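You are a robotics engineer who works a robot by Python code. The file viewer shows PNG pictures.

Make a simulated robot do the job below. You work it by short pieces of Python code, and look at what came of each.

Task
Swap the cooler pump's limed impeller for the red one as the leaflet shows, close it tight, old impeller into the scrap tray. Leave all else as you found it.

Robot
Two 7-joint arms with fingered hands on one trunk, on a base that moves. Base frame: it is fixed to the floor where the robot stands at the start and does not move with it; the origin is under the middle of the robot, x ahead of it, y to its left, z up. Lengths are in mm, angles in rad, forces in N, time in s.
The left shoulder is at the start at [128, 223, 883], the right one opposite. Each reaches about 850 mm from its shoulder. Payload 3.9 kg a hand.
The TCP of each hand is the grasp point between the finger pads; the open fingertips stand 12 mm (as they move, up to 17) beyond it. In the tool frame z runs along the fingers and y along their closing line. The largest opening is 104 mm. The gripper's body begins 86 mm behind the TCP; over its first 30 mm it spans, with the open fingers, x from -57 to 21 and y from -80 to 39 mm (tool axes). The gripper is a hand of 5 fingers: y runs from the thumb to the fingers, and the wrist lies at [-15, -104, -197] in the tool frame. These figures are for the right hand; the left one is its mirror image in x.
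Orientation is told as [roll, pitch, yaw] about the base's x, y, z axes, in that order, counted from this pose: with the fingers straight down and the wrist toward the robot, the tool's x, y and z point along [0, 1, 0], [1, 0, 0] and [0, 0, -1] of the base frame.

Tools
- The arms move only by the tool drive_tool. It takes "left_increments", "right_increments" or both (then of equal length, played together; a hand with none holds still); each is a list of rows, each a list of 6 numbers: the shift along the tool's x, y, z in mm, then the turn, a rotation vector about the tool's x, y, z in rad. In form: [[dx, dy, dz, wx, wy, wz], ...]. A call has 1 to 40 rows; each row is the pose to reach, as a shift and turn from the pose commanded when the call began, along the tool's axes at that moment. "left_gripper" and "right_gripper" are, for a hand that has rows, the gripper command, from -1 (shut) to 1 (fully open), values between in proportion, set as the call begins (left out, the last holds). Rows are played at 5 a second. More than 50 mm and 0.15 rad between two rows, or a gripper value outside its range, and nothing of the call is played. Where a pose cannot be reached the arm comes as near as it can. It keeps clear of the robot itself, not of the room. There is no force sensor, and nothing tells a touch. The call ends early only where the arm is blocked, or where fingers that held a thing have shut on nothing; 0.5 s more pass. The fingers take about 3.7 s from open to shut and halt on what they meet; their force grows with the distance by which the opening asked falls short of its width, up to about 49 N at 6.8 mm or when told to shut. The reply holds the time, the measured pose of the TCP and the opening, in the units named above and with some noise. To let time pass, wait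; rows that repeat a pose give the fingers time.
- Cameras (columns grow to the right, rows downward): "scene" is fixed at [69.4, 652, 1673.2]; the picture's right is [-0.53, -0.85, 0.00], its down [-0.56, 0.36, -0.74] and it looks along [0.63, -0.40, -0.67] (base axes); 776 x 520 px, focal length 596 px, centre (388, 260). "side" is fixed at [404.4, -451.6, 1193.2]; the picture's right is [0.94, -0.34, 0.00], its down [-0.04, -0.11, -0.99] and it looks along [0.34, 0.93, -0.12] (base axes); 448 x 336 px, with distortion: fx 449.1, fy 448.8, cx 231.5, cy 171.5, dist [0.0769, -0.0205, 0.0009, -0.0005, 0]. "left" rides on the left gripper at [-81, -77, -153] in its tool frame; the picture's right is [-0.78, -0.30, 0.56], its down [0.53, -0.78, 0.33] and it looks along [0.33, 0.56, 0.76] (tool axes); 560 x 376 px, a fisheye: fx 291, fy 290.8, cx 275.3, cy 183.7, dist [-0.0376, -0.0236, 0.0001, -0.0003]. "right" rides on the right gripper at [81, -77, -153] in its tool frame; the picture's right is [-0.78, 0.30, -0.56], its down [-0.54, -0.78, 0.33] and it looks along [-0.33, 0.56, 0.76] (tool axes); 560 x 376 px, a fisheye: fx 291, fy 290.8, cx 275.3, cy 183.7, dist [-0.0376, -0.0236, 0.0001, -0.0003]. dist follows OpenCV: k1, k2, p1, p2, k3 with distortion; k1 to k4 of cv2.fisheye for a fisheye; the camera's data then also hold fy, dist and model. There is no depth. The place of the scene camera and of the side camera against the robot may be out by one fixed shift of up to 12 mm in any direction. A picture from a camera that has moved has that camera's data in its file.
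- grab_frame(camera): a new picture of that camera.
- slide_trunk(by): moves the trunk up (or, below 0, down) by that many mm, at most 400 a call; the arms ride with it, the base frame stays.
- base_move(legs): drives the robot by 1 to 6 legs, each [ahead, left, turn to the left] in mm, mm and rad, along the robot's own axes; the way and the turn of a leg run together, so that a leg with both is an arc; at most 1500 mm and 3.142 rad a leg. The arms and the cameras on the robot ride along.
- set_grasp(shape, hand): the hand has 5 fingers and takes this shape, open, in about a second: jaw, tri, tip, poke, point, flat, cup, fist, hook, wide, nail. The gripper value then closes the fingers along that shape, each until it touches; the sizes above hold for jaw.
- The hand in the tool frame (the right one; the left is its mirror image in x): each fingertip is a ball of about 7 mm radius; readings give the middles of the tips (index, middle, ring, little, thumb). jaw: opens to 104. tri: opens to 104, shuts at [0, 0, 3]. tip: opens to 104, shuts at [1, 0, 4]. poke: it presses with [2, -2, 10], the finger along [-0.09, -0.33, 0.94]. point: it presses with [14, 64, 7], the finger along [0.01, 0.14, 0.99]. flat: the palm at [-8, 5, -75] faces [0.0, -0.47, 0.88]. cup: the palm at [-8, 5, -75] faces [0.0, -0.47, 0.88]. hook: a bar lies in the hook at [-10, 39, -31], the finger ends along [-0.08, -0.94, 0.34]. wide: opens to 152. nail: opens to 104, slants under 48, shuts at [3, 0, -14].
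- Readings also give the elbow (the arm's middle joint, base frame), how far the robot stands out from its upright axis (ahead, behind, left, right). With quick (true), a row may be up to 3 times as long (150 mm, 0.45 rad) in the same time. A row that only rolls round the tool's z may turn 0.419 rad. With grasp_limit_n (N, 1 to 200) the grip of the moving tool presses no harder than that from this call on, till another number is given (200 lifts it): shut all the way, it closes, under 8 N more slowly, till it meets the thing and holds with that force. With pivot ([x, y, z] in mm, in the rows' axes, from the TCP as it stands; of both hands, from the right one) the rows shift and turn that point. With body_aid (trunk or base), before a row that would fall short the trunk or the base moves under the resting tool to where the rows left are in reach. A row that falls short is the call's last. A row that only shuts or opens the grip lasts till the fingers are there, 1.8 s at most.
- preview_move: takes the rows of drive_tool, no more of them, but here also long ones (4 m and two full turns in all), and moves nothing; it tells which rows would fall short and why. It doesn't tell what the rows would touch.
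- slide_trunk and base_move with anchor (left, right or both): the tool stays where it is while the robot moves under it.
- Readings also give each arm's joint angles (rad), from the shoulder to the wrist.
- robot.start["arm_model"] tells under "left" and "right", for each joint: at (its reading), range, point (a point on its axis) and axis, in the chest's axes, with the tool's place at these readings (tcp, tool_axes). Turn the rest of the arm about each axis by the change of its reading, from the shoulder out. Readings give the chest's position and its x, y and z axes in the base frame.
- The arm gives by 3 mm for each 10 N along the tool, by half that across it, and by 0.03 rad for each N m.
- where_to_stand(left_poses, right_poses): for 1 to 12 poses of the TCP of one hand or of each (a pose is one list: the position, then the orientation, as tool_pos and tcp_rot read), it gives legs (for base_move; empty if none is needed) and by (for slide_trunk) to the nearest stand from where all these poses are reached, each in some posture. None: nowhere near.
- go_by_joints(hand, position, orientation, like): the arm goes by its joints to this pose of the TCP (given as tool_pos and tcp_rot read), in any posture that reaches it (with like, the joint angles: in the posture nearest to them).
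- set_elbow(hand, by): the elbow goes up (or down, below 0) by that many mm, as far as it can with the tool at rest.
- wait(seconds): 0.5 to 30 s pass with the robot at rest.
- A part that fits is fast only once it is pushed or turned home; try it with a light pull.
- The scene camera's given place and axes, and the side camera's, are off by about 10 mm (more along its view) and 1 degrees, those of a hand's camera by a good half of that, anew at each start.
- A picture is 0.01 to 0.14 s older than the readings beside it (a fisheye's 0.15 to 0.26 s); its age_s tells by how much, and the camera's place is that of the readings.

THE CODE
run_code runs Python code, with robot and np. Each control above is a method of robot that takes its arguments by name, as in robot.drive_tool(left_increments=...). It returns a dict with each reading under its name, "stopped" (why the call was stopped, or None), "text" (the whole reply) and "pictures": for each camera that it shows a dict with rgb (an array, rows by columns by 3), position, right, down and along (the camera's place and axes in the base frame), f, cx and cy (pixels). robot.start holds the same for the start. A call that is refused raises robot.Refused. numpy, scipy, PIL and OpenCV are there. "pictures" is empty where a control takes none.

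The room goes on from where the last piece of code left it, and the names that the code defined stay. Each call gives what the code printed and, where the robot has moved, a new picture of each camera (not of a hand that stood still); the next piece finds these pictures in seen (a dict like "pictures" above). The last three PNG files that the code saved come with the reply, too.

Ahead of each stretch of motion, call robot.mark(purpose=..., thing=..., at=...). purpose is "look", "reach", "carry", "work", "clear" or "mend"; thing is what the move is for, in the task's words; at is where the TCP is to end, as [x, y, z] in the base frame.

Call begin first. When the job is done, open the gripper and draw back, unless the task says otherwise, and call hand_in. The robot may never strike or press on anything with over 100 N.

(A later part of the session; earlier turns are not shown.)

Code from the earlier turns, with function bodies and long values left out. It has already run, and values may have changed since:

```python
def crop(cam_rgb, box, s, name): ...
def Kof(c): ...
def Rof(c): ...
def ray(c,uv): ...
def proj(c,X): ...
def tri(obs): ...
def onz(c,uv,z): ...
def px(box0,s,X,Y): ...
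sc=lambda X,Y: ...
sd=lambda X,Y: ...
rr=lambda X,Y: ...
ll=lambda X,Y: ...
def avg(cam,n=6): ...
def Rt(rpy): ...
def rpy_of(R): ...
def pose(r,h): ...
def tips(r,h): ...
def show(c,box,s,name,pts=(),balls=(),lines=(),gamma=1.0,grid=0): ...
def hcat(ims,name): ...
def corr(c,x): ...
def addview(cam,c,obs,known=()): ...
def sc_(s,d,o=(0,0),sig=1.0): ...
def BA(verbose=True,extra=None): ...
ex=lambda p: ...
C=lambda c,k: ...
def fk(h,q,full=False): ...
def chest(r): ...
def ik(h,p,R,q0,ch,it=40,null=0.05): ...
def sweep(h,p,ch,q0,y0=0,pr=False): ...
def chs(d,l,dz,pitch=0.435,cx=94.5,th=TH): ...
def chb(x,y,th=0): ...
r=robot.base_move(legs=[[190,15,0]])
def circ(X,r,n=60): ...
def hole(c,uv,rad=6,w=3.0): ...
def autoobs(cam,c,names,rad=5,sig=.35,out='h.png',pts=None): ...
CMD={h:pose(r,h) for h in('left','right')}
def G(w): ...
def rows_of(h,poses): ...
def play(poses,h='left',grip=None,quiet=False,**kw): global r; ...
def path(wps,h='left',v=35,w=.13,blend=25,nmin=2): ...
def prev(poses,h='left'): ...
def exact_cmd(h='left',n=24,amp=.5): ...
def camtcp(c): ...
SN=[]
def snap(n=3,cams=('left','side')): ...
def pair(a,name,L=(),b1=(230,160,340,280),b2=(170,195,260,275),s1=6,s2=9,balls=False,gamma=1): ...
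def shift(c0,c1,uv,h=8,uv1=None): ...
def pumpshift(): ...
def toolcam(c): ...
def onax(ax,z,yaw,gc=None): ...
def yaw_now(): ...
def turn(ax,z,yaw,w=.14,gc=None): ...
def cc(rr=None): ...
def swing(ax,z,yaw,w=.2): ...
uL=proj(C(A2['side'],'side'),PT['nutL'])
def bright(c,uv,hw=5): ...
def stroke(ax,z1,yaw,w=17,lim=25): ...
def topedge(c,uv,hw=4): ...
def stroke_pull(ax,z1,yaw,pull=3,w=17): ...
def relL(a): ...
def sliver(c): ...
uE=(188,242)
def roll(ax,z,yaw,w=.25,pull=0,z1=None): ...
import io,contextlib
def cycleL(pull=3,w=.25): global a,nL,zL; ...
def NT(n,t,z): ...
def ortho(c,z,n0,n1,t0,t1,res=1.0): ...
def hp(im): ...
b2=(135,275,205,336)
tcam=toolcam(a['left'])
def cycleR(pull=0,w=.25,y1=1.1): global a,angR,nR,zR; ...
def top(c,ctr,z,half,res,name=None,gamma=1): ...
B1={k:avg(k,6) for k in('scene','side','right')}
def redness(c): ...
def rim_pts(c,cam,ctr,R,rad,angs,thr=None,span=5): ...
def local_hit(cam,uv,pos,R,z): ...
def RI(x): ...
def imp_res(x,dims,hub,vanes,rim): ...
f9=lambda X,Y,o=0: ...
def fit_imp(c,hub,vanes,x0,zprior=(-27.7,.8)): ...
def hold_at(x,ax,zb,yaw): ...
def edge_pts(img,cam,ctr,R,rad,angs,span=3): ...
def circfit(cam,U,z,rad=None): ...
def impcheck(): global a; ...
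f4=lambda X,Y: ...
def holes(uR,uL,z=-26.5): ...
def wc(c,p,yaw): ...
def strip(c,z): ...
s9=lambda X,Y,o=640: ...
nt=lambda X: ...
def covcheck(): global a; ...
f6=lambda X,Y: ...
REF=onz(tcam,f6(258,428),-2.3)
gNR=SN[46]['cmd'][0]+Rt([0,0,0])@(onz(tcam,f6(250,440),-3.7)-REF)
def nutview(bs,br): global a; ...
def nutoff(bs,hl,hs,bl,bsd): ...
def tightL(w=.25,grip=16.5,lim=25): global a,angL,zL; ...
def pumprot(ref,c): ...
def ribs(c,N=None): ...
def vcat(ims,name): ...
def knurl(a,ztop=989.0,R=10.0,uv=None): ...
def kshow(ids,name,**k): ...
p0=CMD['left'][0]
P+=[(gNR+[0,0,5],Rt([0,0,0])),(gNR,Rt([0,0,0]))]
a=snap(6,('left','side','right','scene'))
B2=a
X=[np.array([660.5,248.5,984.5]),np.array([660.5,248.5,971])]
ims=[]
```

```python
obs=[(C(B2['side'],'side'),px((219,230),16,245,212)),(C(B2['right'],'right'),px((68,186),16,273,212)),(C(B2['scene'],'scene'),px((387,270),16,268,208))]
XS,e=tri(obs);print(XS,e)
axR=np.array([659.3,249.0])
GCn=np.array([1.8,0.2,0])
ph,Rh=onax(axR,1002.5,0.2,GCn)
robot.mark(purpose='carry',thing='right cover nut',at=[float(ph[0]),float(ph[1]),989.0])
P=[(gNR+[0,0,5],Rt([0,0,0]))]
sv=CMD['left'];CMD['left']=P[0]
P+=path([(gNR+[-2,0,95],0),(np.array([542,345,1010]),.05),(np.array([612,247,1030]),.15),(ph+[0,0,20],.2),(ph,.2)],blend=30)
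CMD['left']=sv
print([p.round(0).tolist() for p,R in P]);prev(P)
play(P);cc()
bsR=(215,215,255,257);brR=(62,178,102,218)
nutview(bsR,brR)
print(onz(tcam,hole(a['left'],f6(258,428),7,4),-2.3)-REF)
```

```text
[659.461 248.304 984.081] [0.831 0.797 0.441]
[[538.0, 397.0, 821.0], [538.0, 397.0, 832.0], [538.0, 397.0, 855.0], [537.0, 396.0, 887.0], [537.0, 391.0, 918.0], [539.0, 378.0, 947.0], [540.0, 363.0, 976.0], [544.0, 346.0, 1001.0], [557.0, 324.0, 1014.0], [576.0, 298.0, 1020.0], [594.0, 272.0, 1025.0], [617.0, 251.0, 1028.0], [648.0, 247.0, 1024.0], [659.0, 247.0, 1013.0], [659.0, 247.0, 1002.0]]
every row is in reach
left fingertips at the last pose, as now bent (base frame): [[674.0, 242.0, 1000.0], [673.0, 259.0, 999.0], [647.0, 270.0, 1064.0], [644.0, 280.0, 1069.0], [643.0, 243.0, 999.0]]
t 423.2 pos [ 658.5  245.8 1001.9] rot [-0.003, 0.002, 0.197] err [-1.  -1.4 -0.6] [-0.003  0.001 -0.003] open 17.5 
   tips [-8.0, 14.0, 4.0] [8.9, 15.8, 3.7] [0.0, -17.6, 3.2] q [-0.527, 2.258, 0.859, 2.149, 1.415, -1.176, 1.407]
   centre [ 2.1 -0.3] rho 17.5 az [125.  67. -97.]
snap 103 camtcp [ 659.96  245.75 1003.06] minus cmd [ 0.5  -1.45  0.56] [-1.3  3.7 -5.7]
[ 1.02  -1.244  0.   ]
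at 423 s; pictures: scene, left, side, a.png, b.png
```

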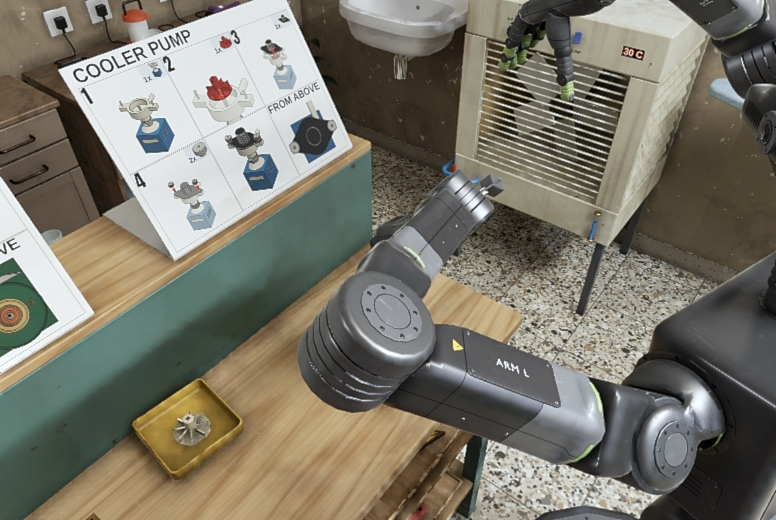

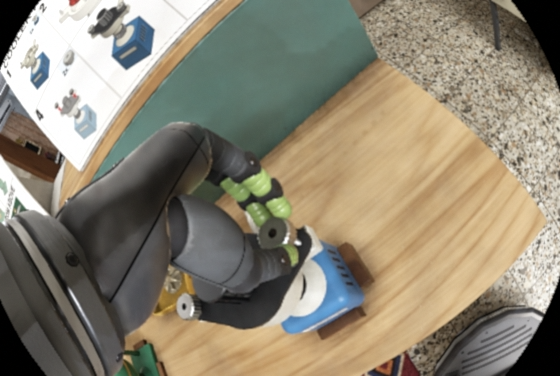

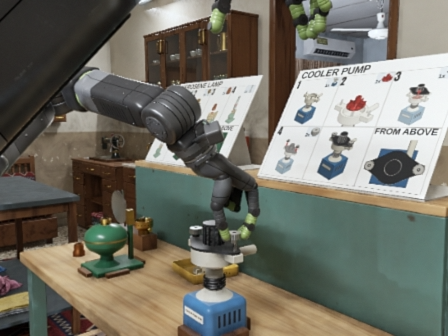

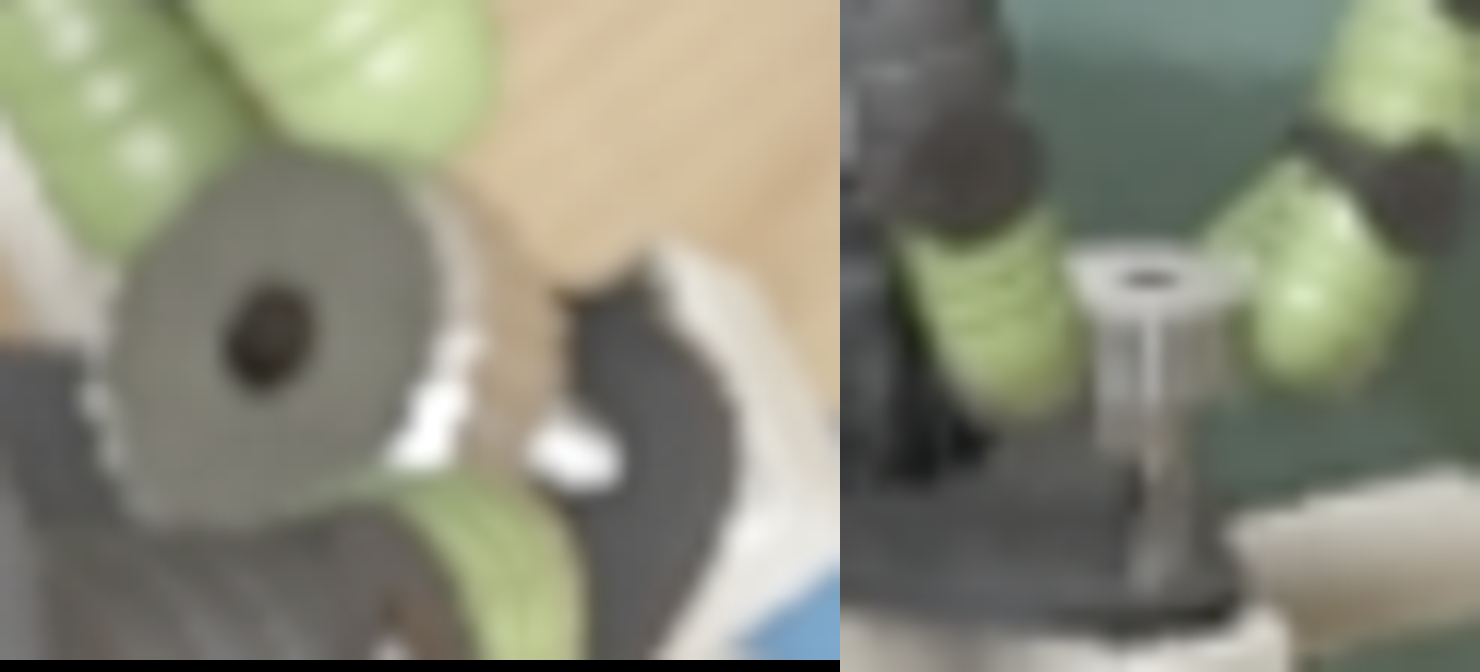

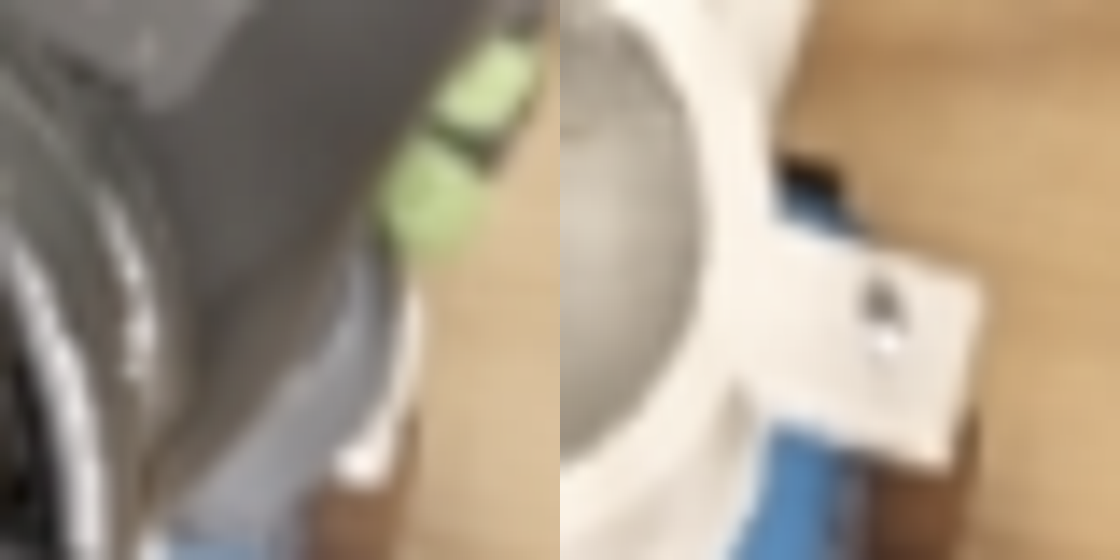

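```python
d=nutoff(bsR,(270,337),(1152,278),(590,462),(1160,580))
cl=C(a['left'],'left');cs=C(a['side'],'side')
H,_=tri([(cl,px((250,205),12,270,337)),(cs,px(bsR[:2],16,1152-840,278))])
t=np.linspace(0,2*np.pi,30);ring=lambda c,rad:np.c_[c[0]+rad*np.cos(t),c[1]+rad*np.sin(t),np.full(30,c[2])]
L=[np.array([H,[H[0],H[1],971]]),ring([H[0],H[1],971],3),ring(H,11)]
hcat([show(cl,(250,205,320,260),12,None,gamma=.6,lines=L),show(cs,bsR,16,None,gamma=.7,lines=L)],'a.png')
s=SN[77];cl7=C(s['left'],'left');H7=onz(cl7,hole(s['left'],f6(258,428),7,4),H[2]-.5)
L7=[np.array([H7,[H7[0],H7[1],971]]),ring([H7[0],H7[1],971],3),ring(H7,11)]
hcat([show(cl7,(250,205,320,260),12,None,gamma=.6,lines=L7),show(a['left'],(285,230,315,256),24,None,gamma=.45)],'b.png')
```

```text
hole [ 660.237  248.714 1002.845] [1.094 1.094] stud foot [659.439 246.851 970.697] [0.178 0.178]
stud-hole [ -0.798  -1.864 -32.148] hand cam only [ -1.744  -1.745 -32.148]
at 423 s; pictures: a.png, b.png
```

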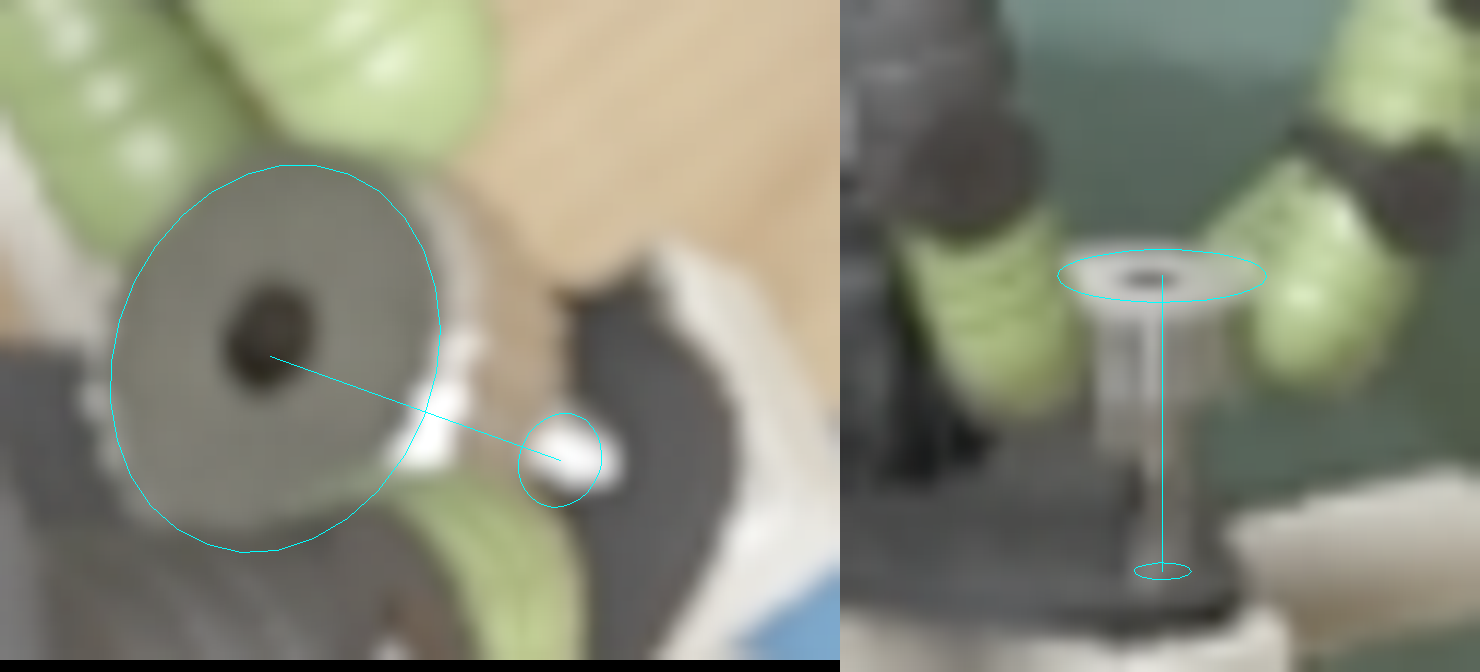

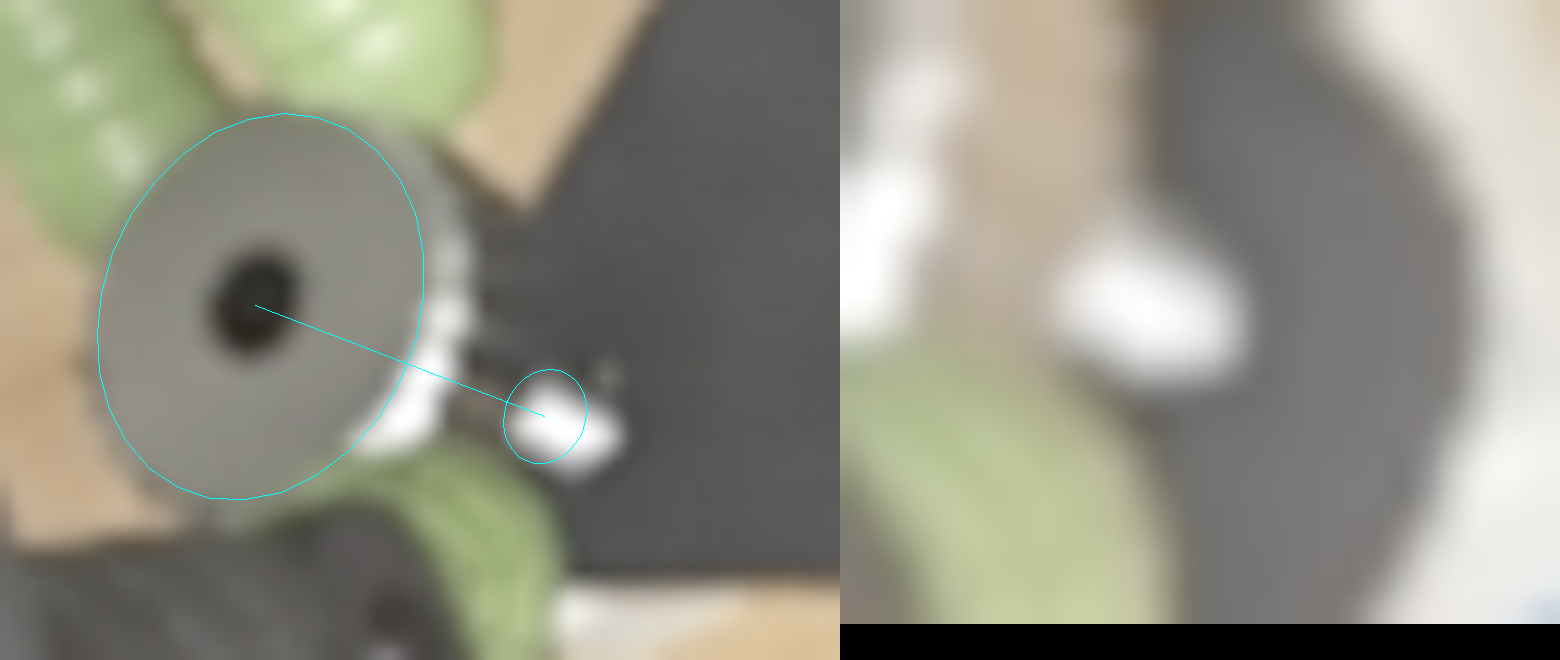

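```python
p1=ph+[0.1,-0.8,0]
play([(p1+[0,0,-1.5],Rh),(p1+[0,0,-4.5],Rh),(p1+[0,0,-7.5],Rh)]);cc()
nutview(bsR,brR)
print(onz(tcam,hole(a['left'],f6(258,428),7,4),-2.3)-REF);pumprot(B2['side'],a['side'])
print(shift(SN[103]['side'],a['side'],(234,233),4,(234,237)))
```

```text
t 424.4 pos [659.4 246.8 994.8] rot [-0.003, 0.002, 0.197] err [-0.2  0.4 -0.2] [-0.003  0.001 -0.003] open 17.9 
   tips [-8.9, 13.8, 3.6] [9.3, 16.3, 3.7] [0.0, -17.6, 3.2] q [-0.539, 2.258, 0.848, 2.162, 1.389, -1.166, 1.428]
   centre [2.3 0. ] rho 17.7 az [129.  67. -97.]
snap 104 camtcp [658.57 245.94 994.55] minus cmd [-1.   -0.46 -0.45] [-2.3  2.1 -3.3]
[ 0.875 -1.132  0.   ]
earL [0.1  0.1  0.97] earR [-0.2   0.1   0.96] spout [ 0.   -0.1   0.94] label [0. 0. 1.]
[-0.2   4.5   0.93]
at 425 s; pictures: scene, left, side, a.png, b.png
```

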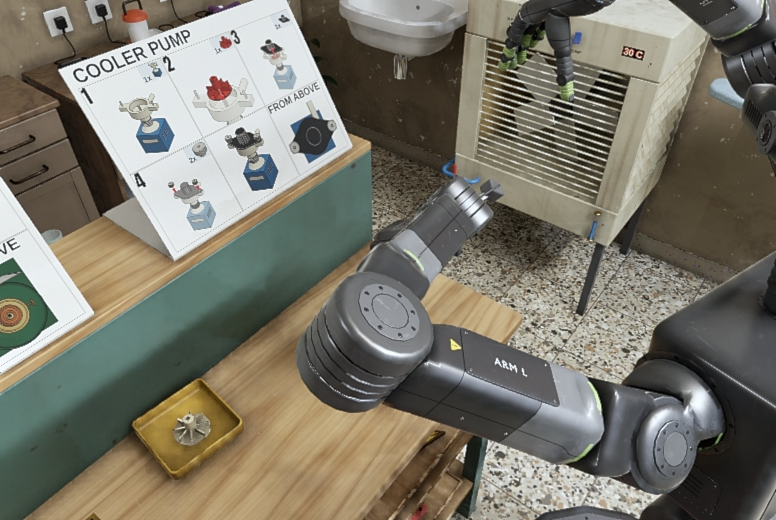

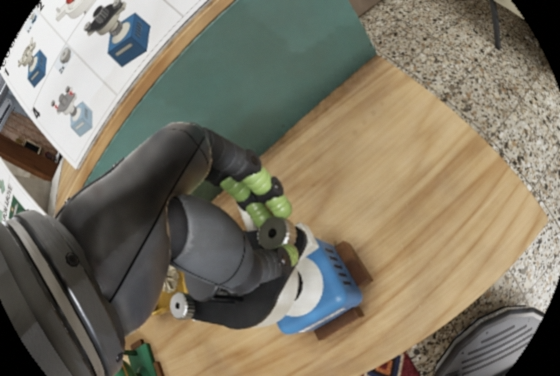

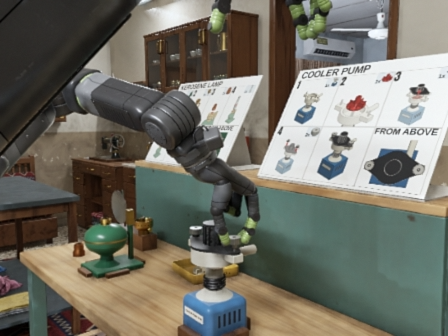

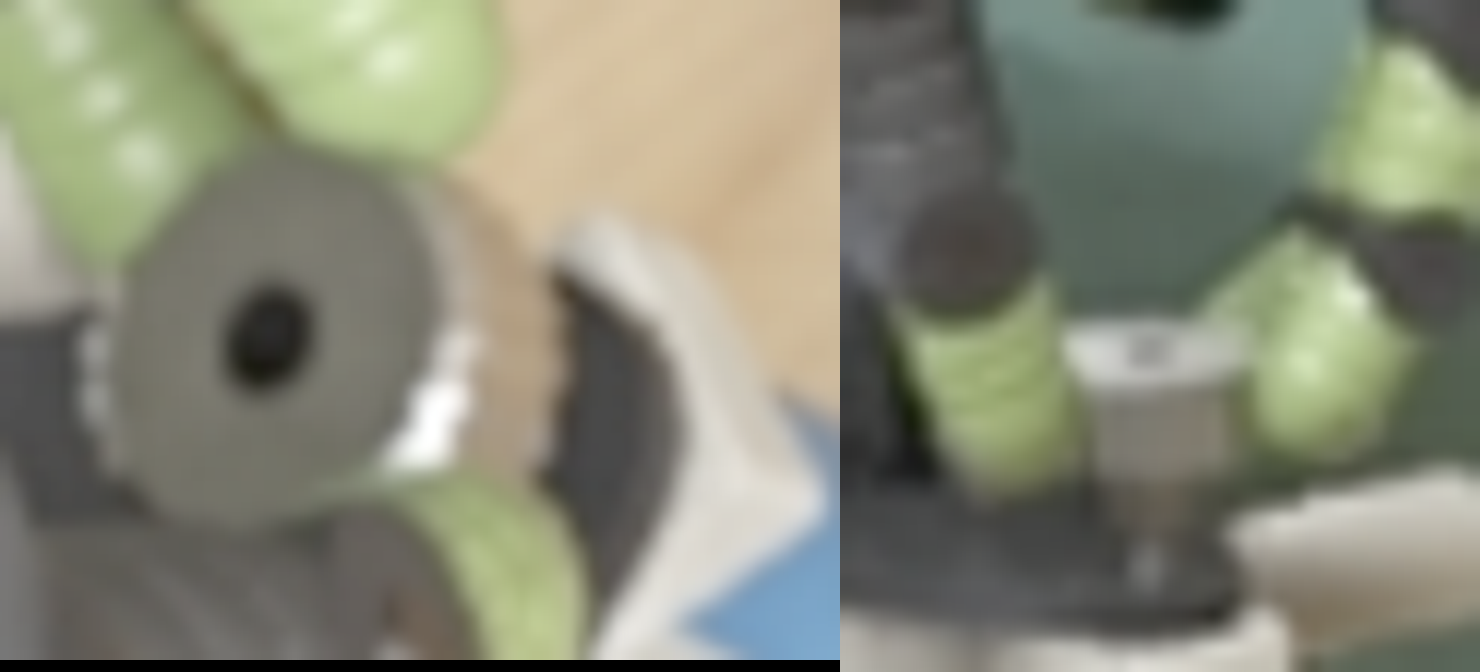

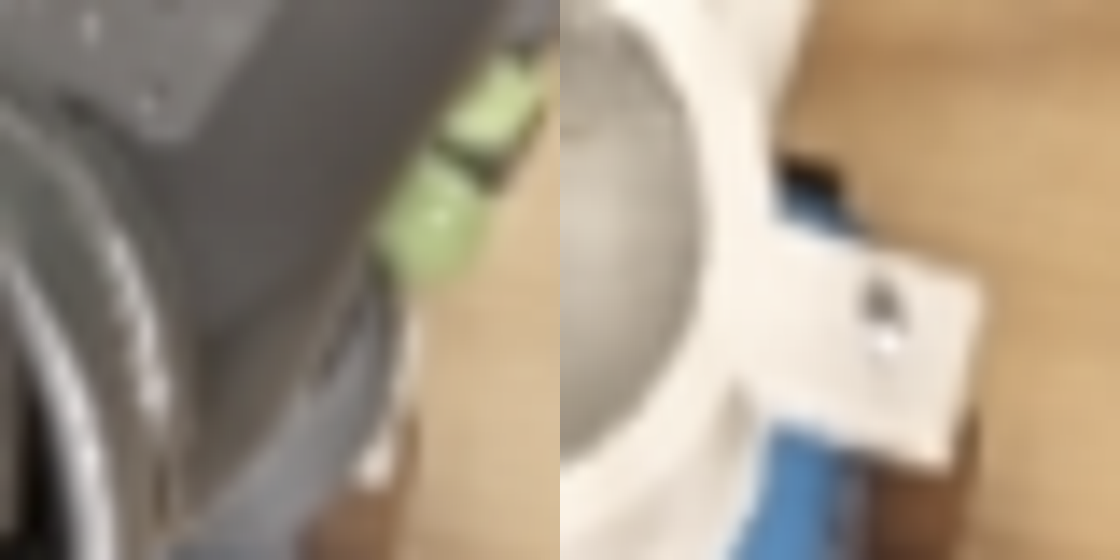

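```python
axn=axR+[0.1,-0.8]
robot.mark(purpose='work',thing='right cover nut',at=[float(axn[0]),float(axn[1]),989.0])
P=[(p1+[0,0,-10.5],Rh),(p1+[0,0,-13.2],Rh)]
sv=CMD['left'];CMD['left']=P[-1]
P+=turn(axn,989.0,-0.76,gc=GCn)
CMD['left']=sv
play(P);cc()
nutview(bsR,brR)
print(onz(tcam,hole(a['left'],f6(258,428),7,4),-2.3)-REF);pumprot(B2['side'],a['side'])
print(shift(SN[28]['side'],a['side'],(235,240),4), 'ear',shift(SN[28]['side'],a['side'],(238,258),5))
hcat([show(s['side'],bsR,16,None,gamma=.7) for s in (SN[28],a)],'b.png')
for i in range(27,48): print(i,SN[i]['r']['t'],SN[i]['cmd'][0].round(1),round(SN[i]['r']['left_tcp_rot'][2],2),SN[i]['r']['left_opening'],shift(SN[28]['side'],SN[i]['side'],(235,240),4))
```

```text
t 427.1 pos [656.8 247.3 989.8] rot [0.001, -0.002, -0.759] err [-1.2  0.3  0.8] [-0.001 -0.002  0.001] open 17.3 
   tips [-7.6, 13.0, 3.5] [9.0, 15.2, 3.9] [-0.5, -17.0, 2.8] q [-0.67, 2.04, 0.942, 1.983, 1.897, -0.881, 0.009]
   centre [ 2.6 -0.4] rho 16.9 az [ 127.   68. -101.]
snap 105 camtcp [657.19 246.03 990.48] minus cmd [-0.82 -1.    1.48] [ 2.6 -2.5 -0.4]
[ 1.609 -0.832  0.   ]
earL [0.1  0.   0.98] earR [0.   0.2  0.97] spout [0.1  0.1  0.96] label [0. 0. 1.]
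[-2.1  -2.2   0.77] ear [-1.4   0.5   0.94]
27 134.3 [ 660.8  250.  1012. ] -0.73 38.1 [0.1  0.1  0.99]
28 135.8 [660.1 248.7 987.2] -0.73 35.0 [0. 0. 1.]
29 137.2 [660.4 249.2 987.2] -0.73 20.3 [-1.4  -0.2   0.85]
30 140.5 [662.2 248.4 987.5] 1.08 18.6 [-1.3   0.9   0.78]
31 147.0 [662.2 248.4 987.8] 1.1 18.8 [-0.7   0.9   0.77]
32 153.8 [662.2 248.4 988.1] 1.11 17.4 [-1.4   0.    0.75]
33 160.2 [662.2 248.4 988.4] 1.1 18.7 [-1.6   0.2   0.76]
34 166.9 [662.2 248.4 988.7] 1.1 17.8 [-1.9   0.    0.77]
35 174.1 [662.2 248.4 989. ] 1.1 18.2 [-1.6   0.9   0.78]
36 180.5 [662.2 248.4 989.3] 1.09 18.0 [-2.4   0.1   0.77]
37 187.0 [662.2 248.4 989.6] 1.1 18.9 [-1.3   0.2   0.74]
38 193.9 [662.2 248.4 989.9] 1.1 18.0 [-2.2   0.    0.74]
39 200.7 [661.6 248.1 989.9] 1.14 17.4 [-1.8   0.1   0.79]
40 207.4 [661.6 248.1 990.2] 1.14 17.7 [-2.3   0.1   0.74]
41 214.1 [661.6 248.1 990.5] 1.15 17.4 [-0.8  -0.1   0.78]
42 221.0 [661.6 248.1 990.8] 1.14 17.8 [-2.   -0.9   0.78]
43 228.7 [661.6 248.1 995.1] 1.14 17.6 [-1.5 -2.8  0.8]
44 230.0 [ 661.6  248.1 1017.1] 1.14 18.0 [1.   2.2  0.48]
45 234.1 [540.  396.  814.3] 0.0 17.2 [6.   6.   0.24]
46 236.4 [540.  396.  814.3] 0.0 34.9 [6.   6.   0.24]
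47 239.8 [ 639.1  304.4 1028. ] -0.62 49.0 [-6.   -4.9   0.69]
at 427 s; pictures: scene, left, side, a.png, b.png
```

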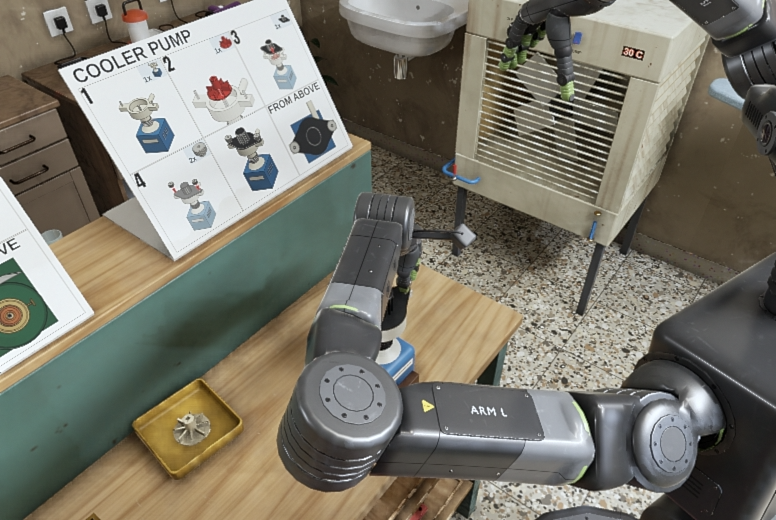

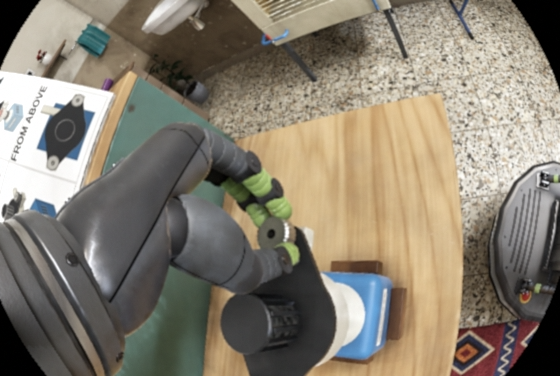

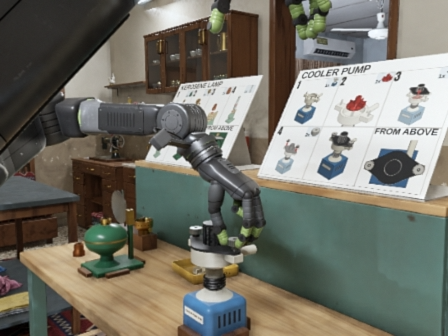

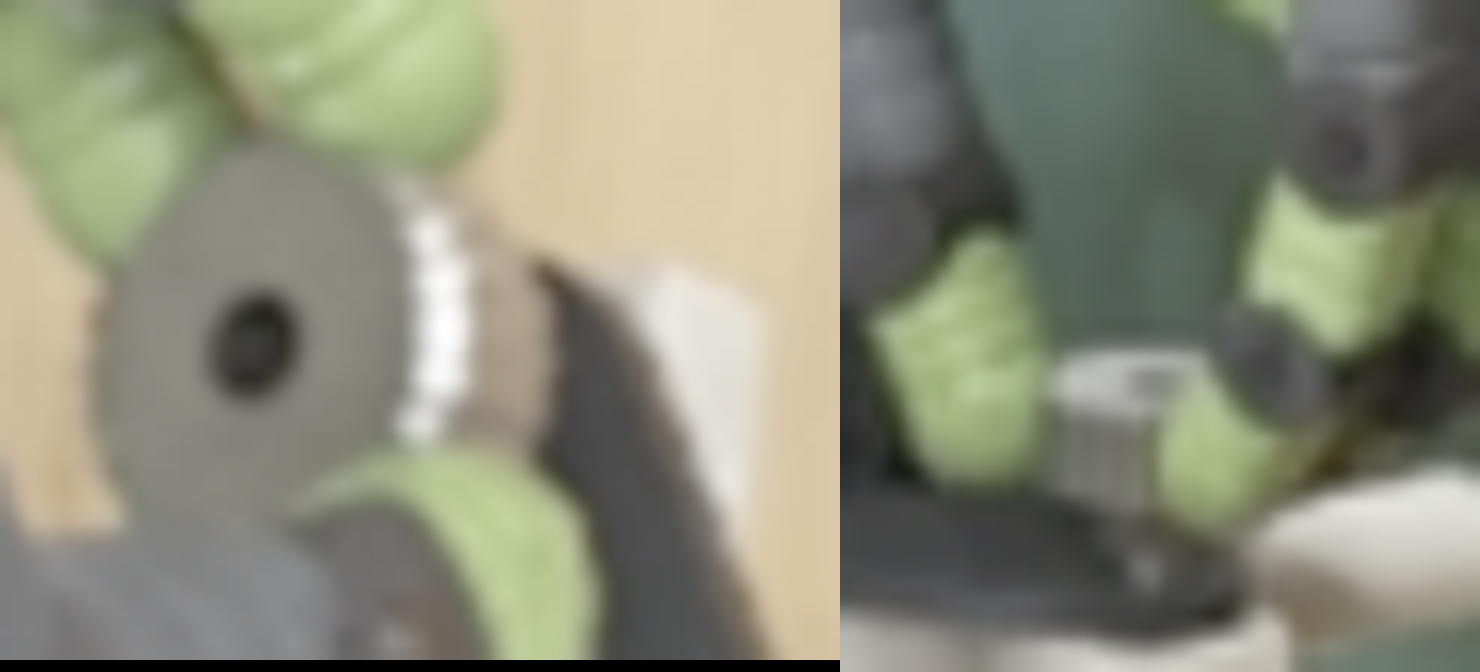

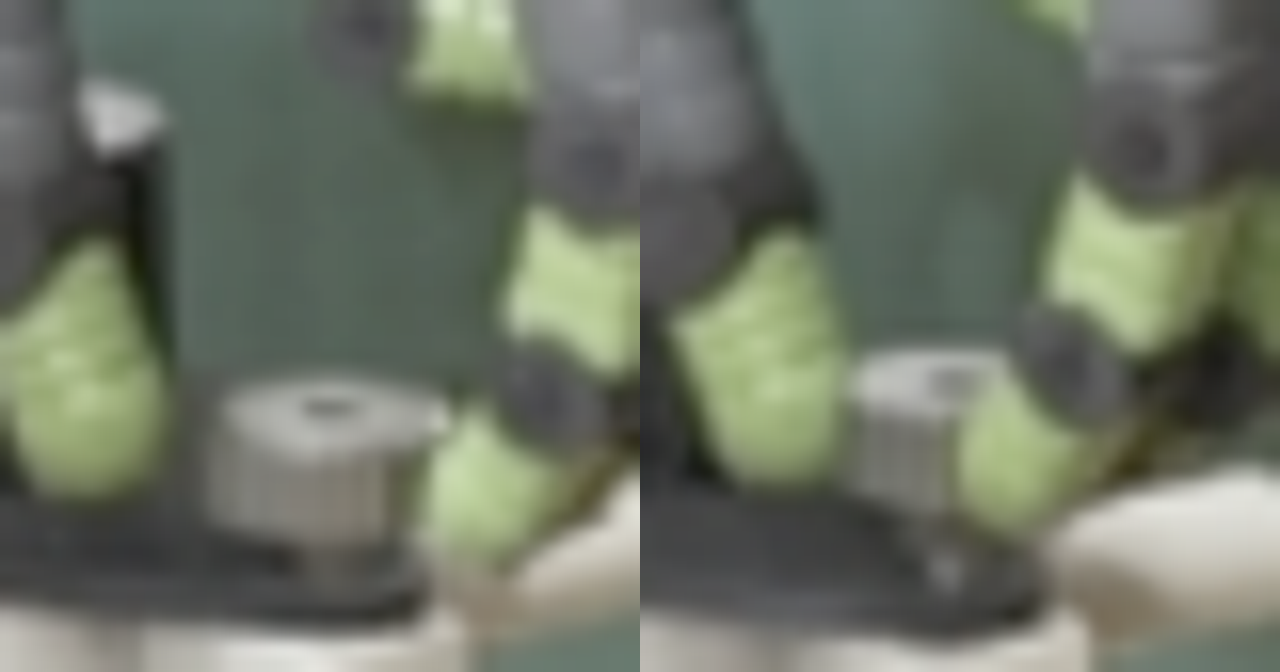

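```python
axR=np.array([658.9,248.3]);zR=990.0;angR=.96;TR=[]
def nuth(c):
    g=c['rgb'].astype(float).min(2);p=g[232:246,230:233].mean(1);w=np.clip(p-(p.max()*.55+p.min()*.45),0,None)
    return round(float((w*np.arange(232,246)).sum()/w.sum()),2)
def offs():
    o=avg('left',2);f=onz(tcam,hole(o,f6(250,428),6,4),-2.3)-REF
    return f[:2].round(1),(CMD['left'][1]@f)[:2].round(1)
def tightR(w=.25,grip=16.5,lim=25):
    global zR,angR,a
    buf=io.StringIO()
    with contextlib.redirect_stdout(buf):
        play([CMD['left']]+roll(axR,zR,1.1,.25),grip=G(34),quiet=True);st=r['stopped']
        off=offs();so=avg('side',2)
        if not st:
            play([CMD['left']]+roll(axR,zR-.2,-.76,w,0,zR-.5),grip=G(grip),grasp_limit_n=lim);zR=max(987.5,zR-.3);angR+=1.86;cc()
        a=snap(3);a['so']=so;TR.append(a)
    d=(camtcp(a['left'])[0]+r['left_tool_pos'])/2-CMD['left'][0]
    print('t',r['t'],'turns %.2f'%(angR/6.283),'height',nuth(a['side']),'ear',shift(B2['side'],a['side'],(238,258),5),'off',*off,'err',d.round(1),'thumb',r['left_fingertips'][4],[l for l in buf.getvalue().split('\n') if 'centre' in l])
    if r['stopped']: print(buf.getvalue())
def viewR():
    hcat([show(a['left'],(250,205,320,260),10,None,gamma=.6),show(a['side'],bsR,13,None,gamma=.7),show(a['so'],bsR,13,None,gamma=.7)],'a.png')
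print('ref',nuth(SN[28]['side']),nuth(SN[29]['side']),'now',nuth(a['side']))
robot.mark(purpose='work',thing='right cover nut',at=[658.9,248.3,987.5])
tightR();viewR()
```

```text
ref 240.69 240.64 now 238.29
t 433.8 turns 0.45 height 238.48 ear [0.   0.2  0.97] off [0.3 2. ] [0.6 1.9] err [ 0.8 -0.6 -0. ] thumb [1.3, -17.7, 2.0] ['   centre [ 2.5 -0.2] rho 17.6 az [127.  69. -94.]']
at 434 s; pictures: scene, side, a.png
```

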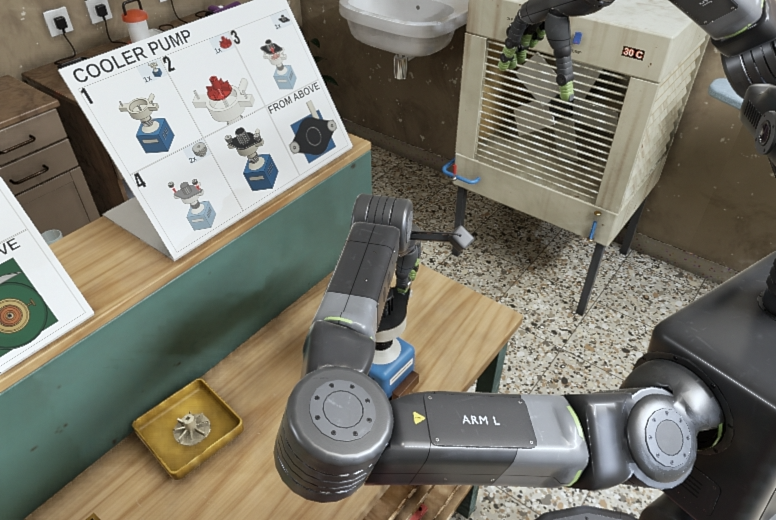

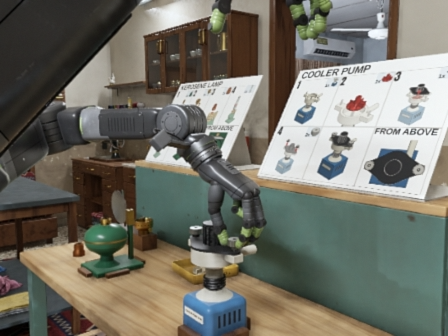

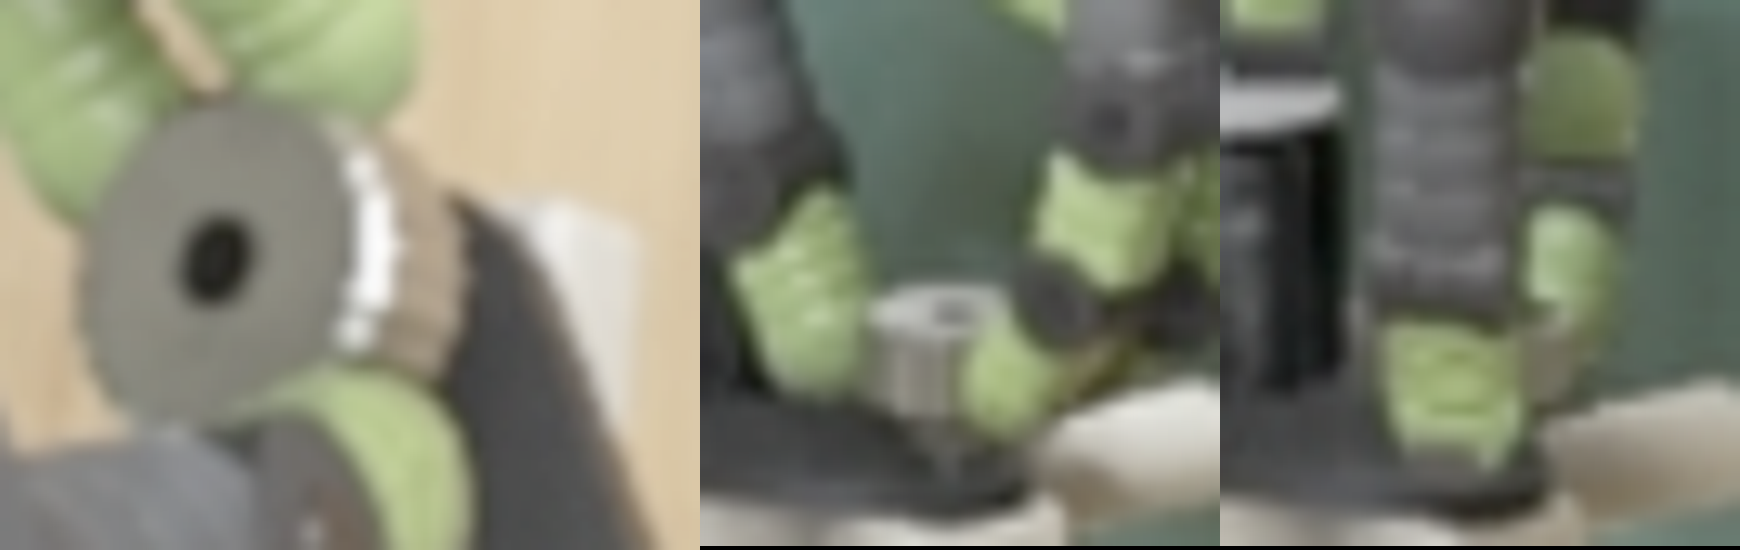

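```python
axR=np.array([659.1,248.7])
for k in range(6):
    tightR()
    if r['stopped'] or r['left_fingertips'][4][0]<-2.5: break
viewR()
```

```text
t 440.5 turns 0.74 height 239.13 ear [0.2  0.4  0.95] off [-0.1  1.4] [0.7 1.2] err [-0.4 -0.2 -0.3] thumb [-1.5, -14.3, 2.1] ['   centre [-0.1  2. ] rho 16.3 az [125.  50. -95.]']
t 447.2 turns 1.04 height 239.35 ear [0.1  0.2  0.97] off [-0.4  1.3] [1. 1.] err [-1.1  0.3 -0.6] thumb [-0.1, -15.1, 3.1] ['   centre [1.1 1.2] rho 16.3 az [123.  63. -94.]']
t 453.7 turns 1.34 height 239.43 ear [0.2  0.2  0.97] off [-0.2  1.3] [0.8 1.1] err [0.5 0.8 0.7] thumb [1.2, -16.2, 2.7] ['   centre [1.5 1.2] rho 17.4 az [126.  62. -91.]']
t 460.4 turns 1.63 height 239.39 ear [0.   0.2  0.97] off [-0.2  0.8] [0.6 0.6] err [ 0.9 -0.3  0.2] thumb [0.0, -17.8, 3.5] ['   centre [ 0.7 -0.3] rho 17.5 az [122.  60. -92.]']
t 466.9 turns 1.93 height 239.44 ear [0.1  0.2  0.96] off [0.  1.9] [0.8 1.7] err [-0.1 -1.9 -0.2] thumb [-0.2, -17.7, 3.7] ['   centre [1.7 0. ] rho 17.8 az [129.  66. -96.]']
t 473.6 turns 2.23 height 239.9 ear [0.2  0.3  0.94] off [-0.2  1.9] [1.1 1.6] err [-0.7 -0.   0.3] thumb [0.1, -15.3, 2.1] ['   centre [2.9 1.4] rho 16.9 az [ 131.   64. -100.]']
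at 474 s; pictures: scene, side, a.png
```

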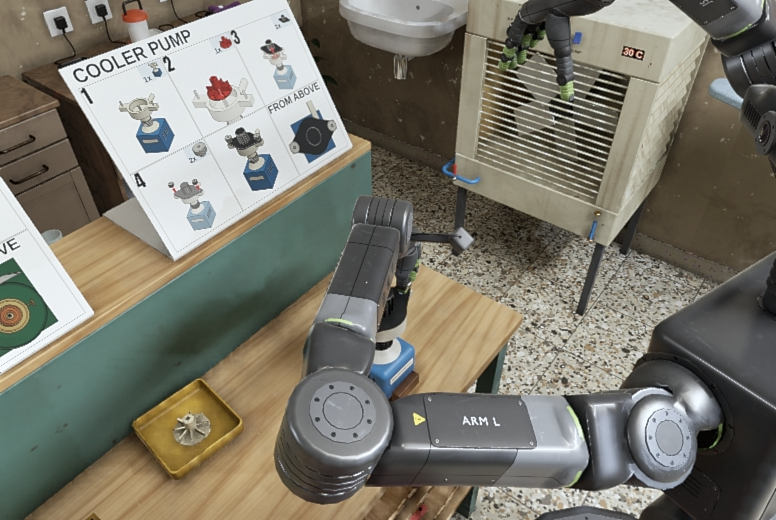

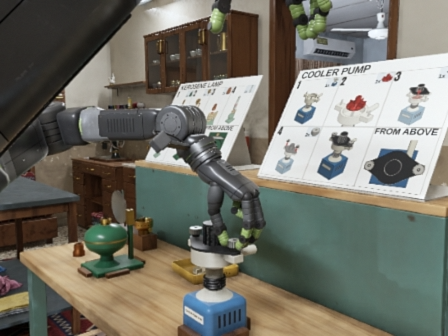

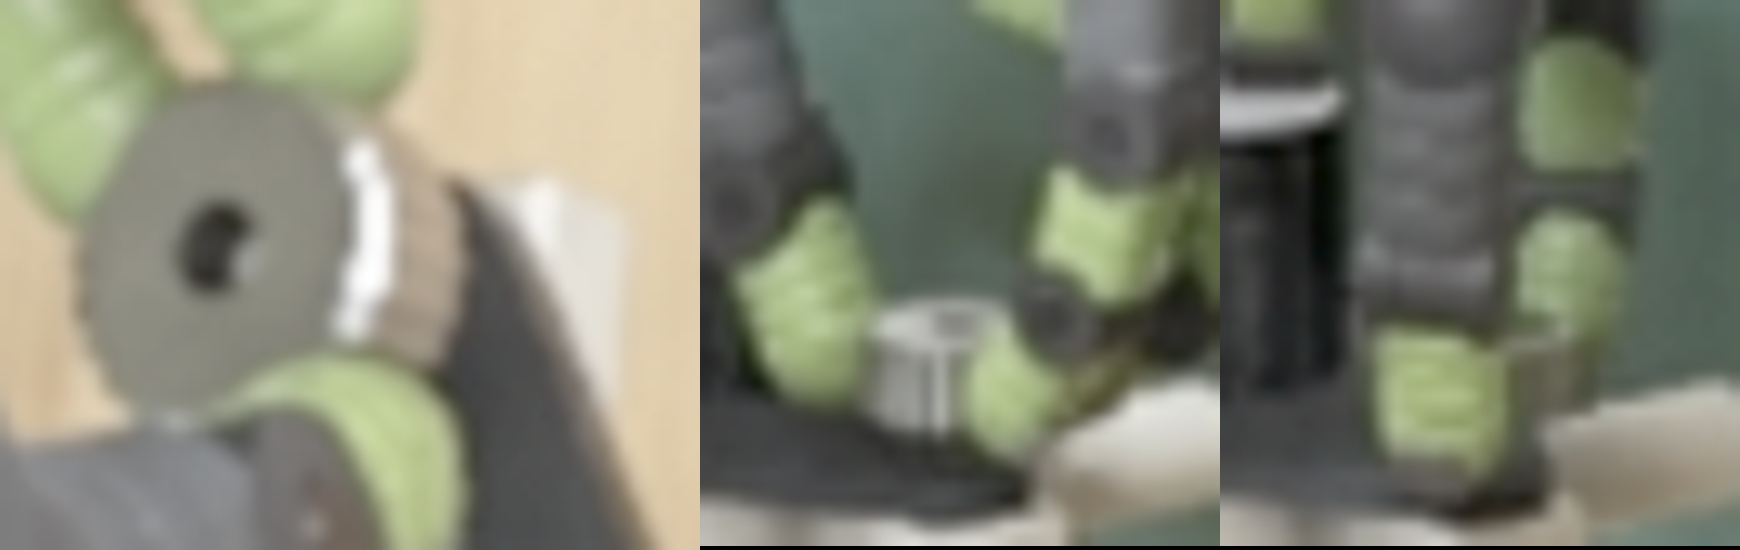

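```python
for k in range(5):
    tightR()
    if r['stopped'] or r['left_fingertips'][4][0]<-2.5: break
viewR()
```

```text
t 480.2 turns 2.52 height 239.98 ear [0.4  0.4  0.94] off [-0.6  2.5] [1.7 2. ] err [ 1.   1.1 -0.1] thumb [1.4, -16.3, 1.9] ['   centre [-0.8  0.7] rho 17.2 az [117.  56. -82.]']
t 486.6 turns 2.82 height 240.01 ear [0.1  0.2  0.93] off [-0.1  2.5] [1.3 2.2] err [-0.7 -1.7 -0.8] thumb [1.1, -15.6, 2.0] ['   centre [3.1 1. ] rho 16.7 az [136.  64. -97.]']
t 492.9 turns 3.11 height 240.63 ear [0.4  0.4  0.95] off [-0.5  3.8] [2.1 3.2] err [-0.4 -0.9  0.5] thumb [-0.2, -15.8, 1.6] ['   centre [0.  1.2] rho 17.0 az [120.  57. -91.]']
t 499.6 turns 3.41 height 240.37 ear [0.1  0.2  0.94] off [-0.1  1.9] [0.9 1.6] err [-0.4 -1.8 -0.3] thumb [0.0, -16.4, 2.0] ['   centre [0.4 0.4] rho 16.8 az [125.  59. -91.]']
t 506.3 turns 3.71 height 241.2 ear [0.6  0.4  0.93] off [-0.6  2.4] [1.6 1.9] err [-1.3 -0.9 -0.4] thumb [0.3, -14.6, 1.6] ['   centre [2.2 2.1] rho 16.8 az [134.  60. -96.]']
at 506 s; pictures: scene, side, a.png
```

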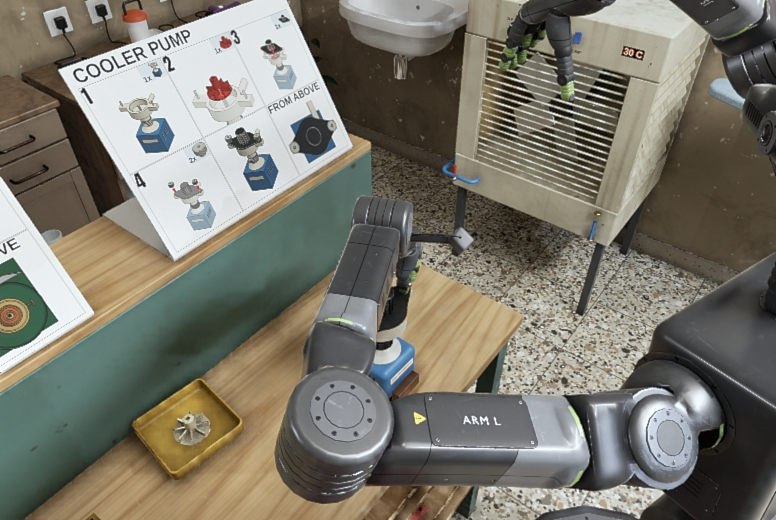

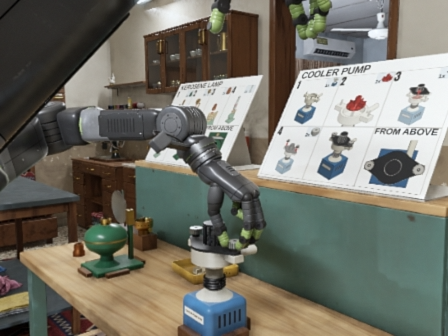

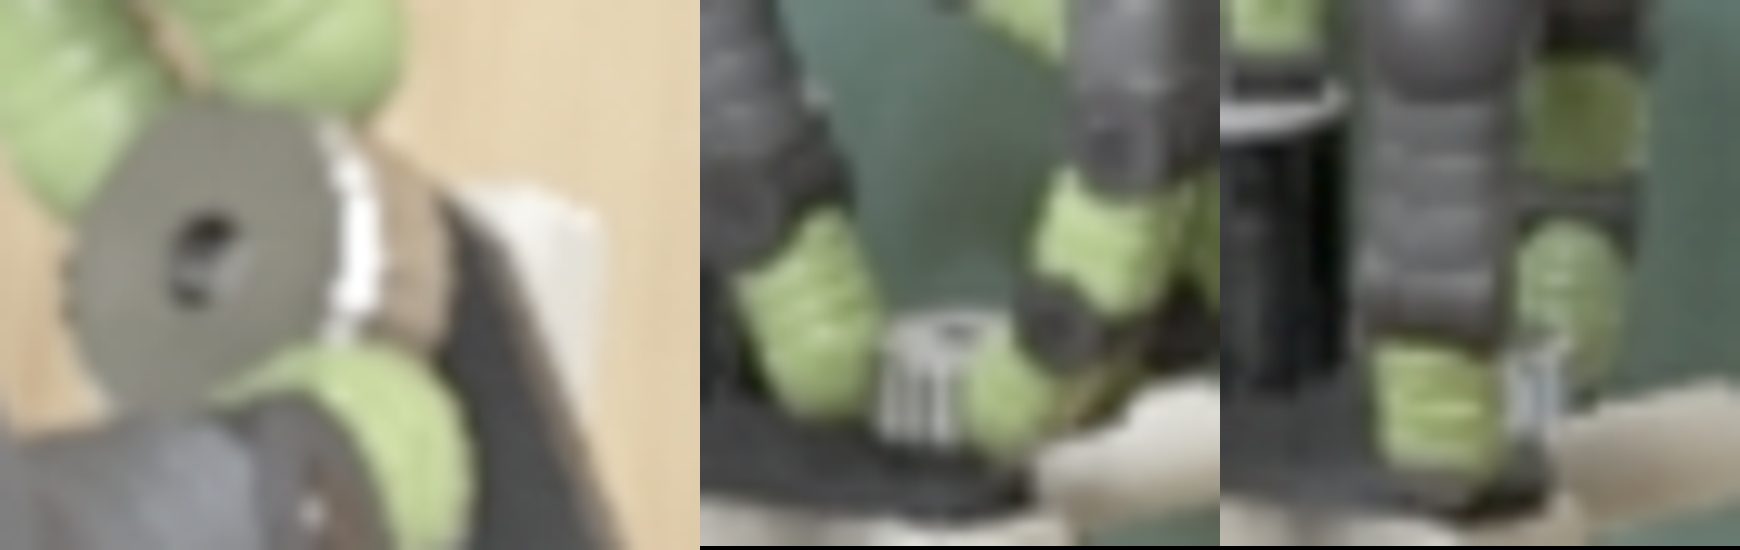

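```python
axR=np.array([659.9,249.2]);zR=987.6
tightR(w=.15,grip=16.0)
viewR();pumprot(B2['side'],a['side']);print(r['left_fingertips'])
```

```text
t 513.8 turns 4.00 height 241.14 ear [0.2  0.2  0.96] off [-1.   1.2] [1.4 0.6] err [-0.2 -1.3 -0.3] thumb [0.5, -16.9, 3.1] ['   centre [1.5 0.2] rho 17.2 az [126.  65. -93.]']
earL [-0.2   0.2   0.98] earR [0.2  0.2  0.96] spout [0.3  0.3  0.93] label [0.  0.1 1. ]
[[-8.5, 14.2, 3.6], [8.8, 15.8, 2.9], [25.1, -3.5, -65.9], [36.9, -5.8, -70.5], [0.5, -16.9, 3.1]]
at 514 s; pictures: scene, side, a.png
```

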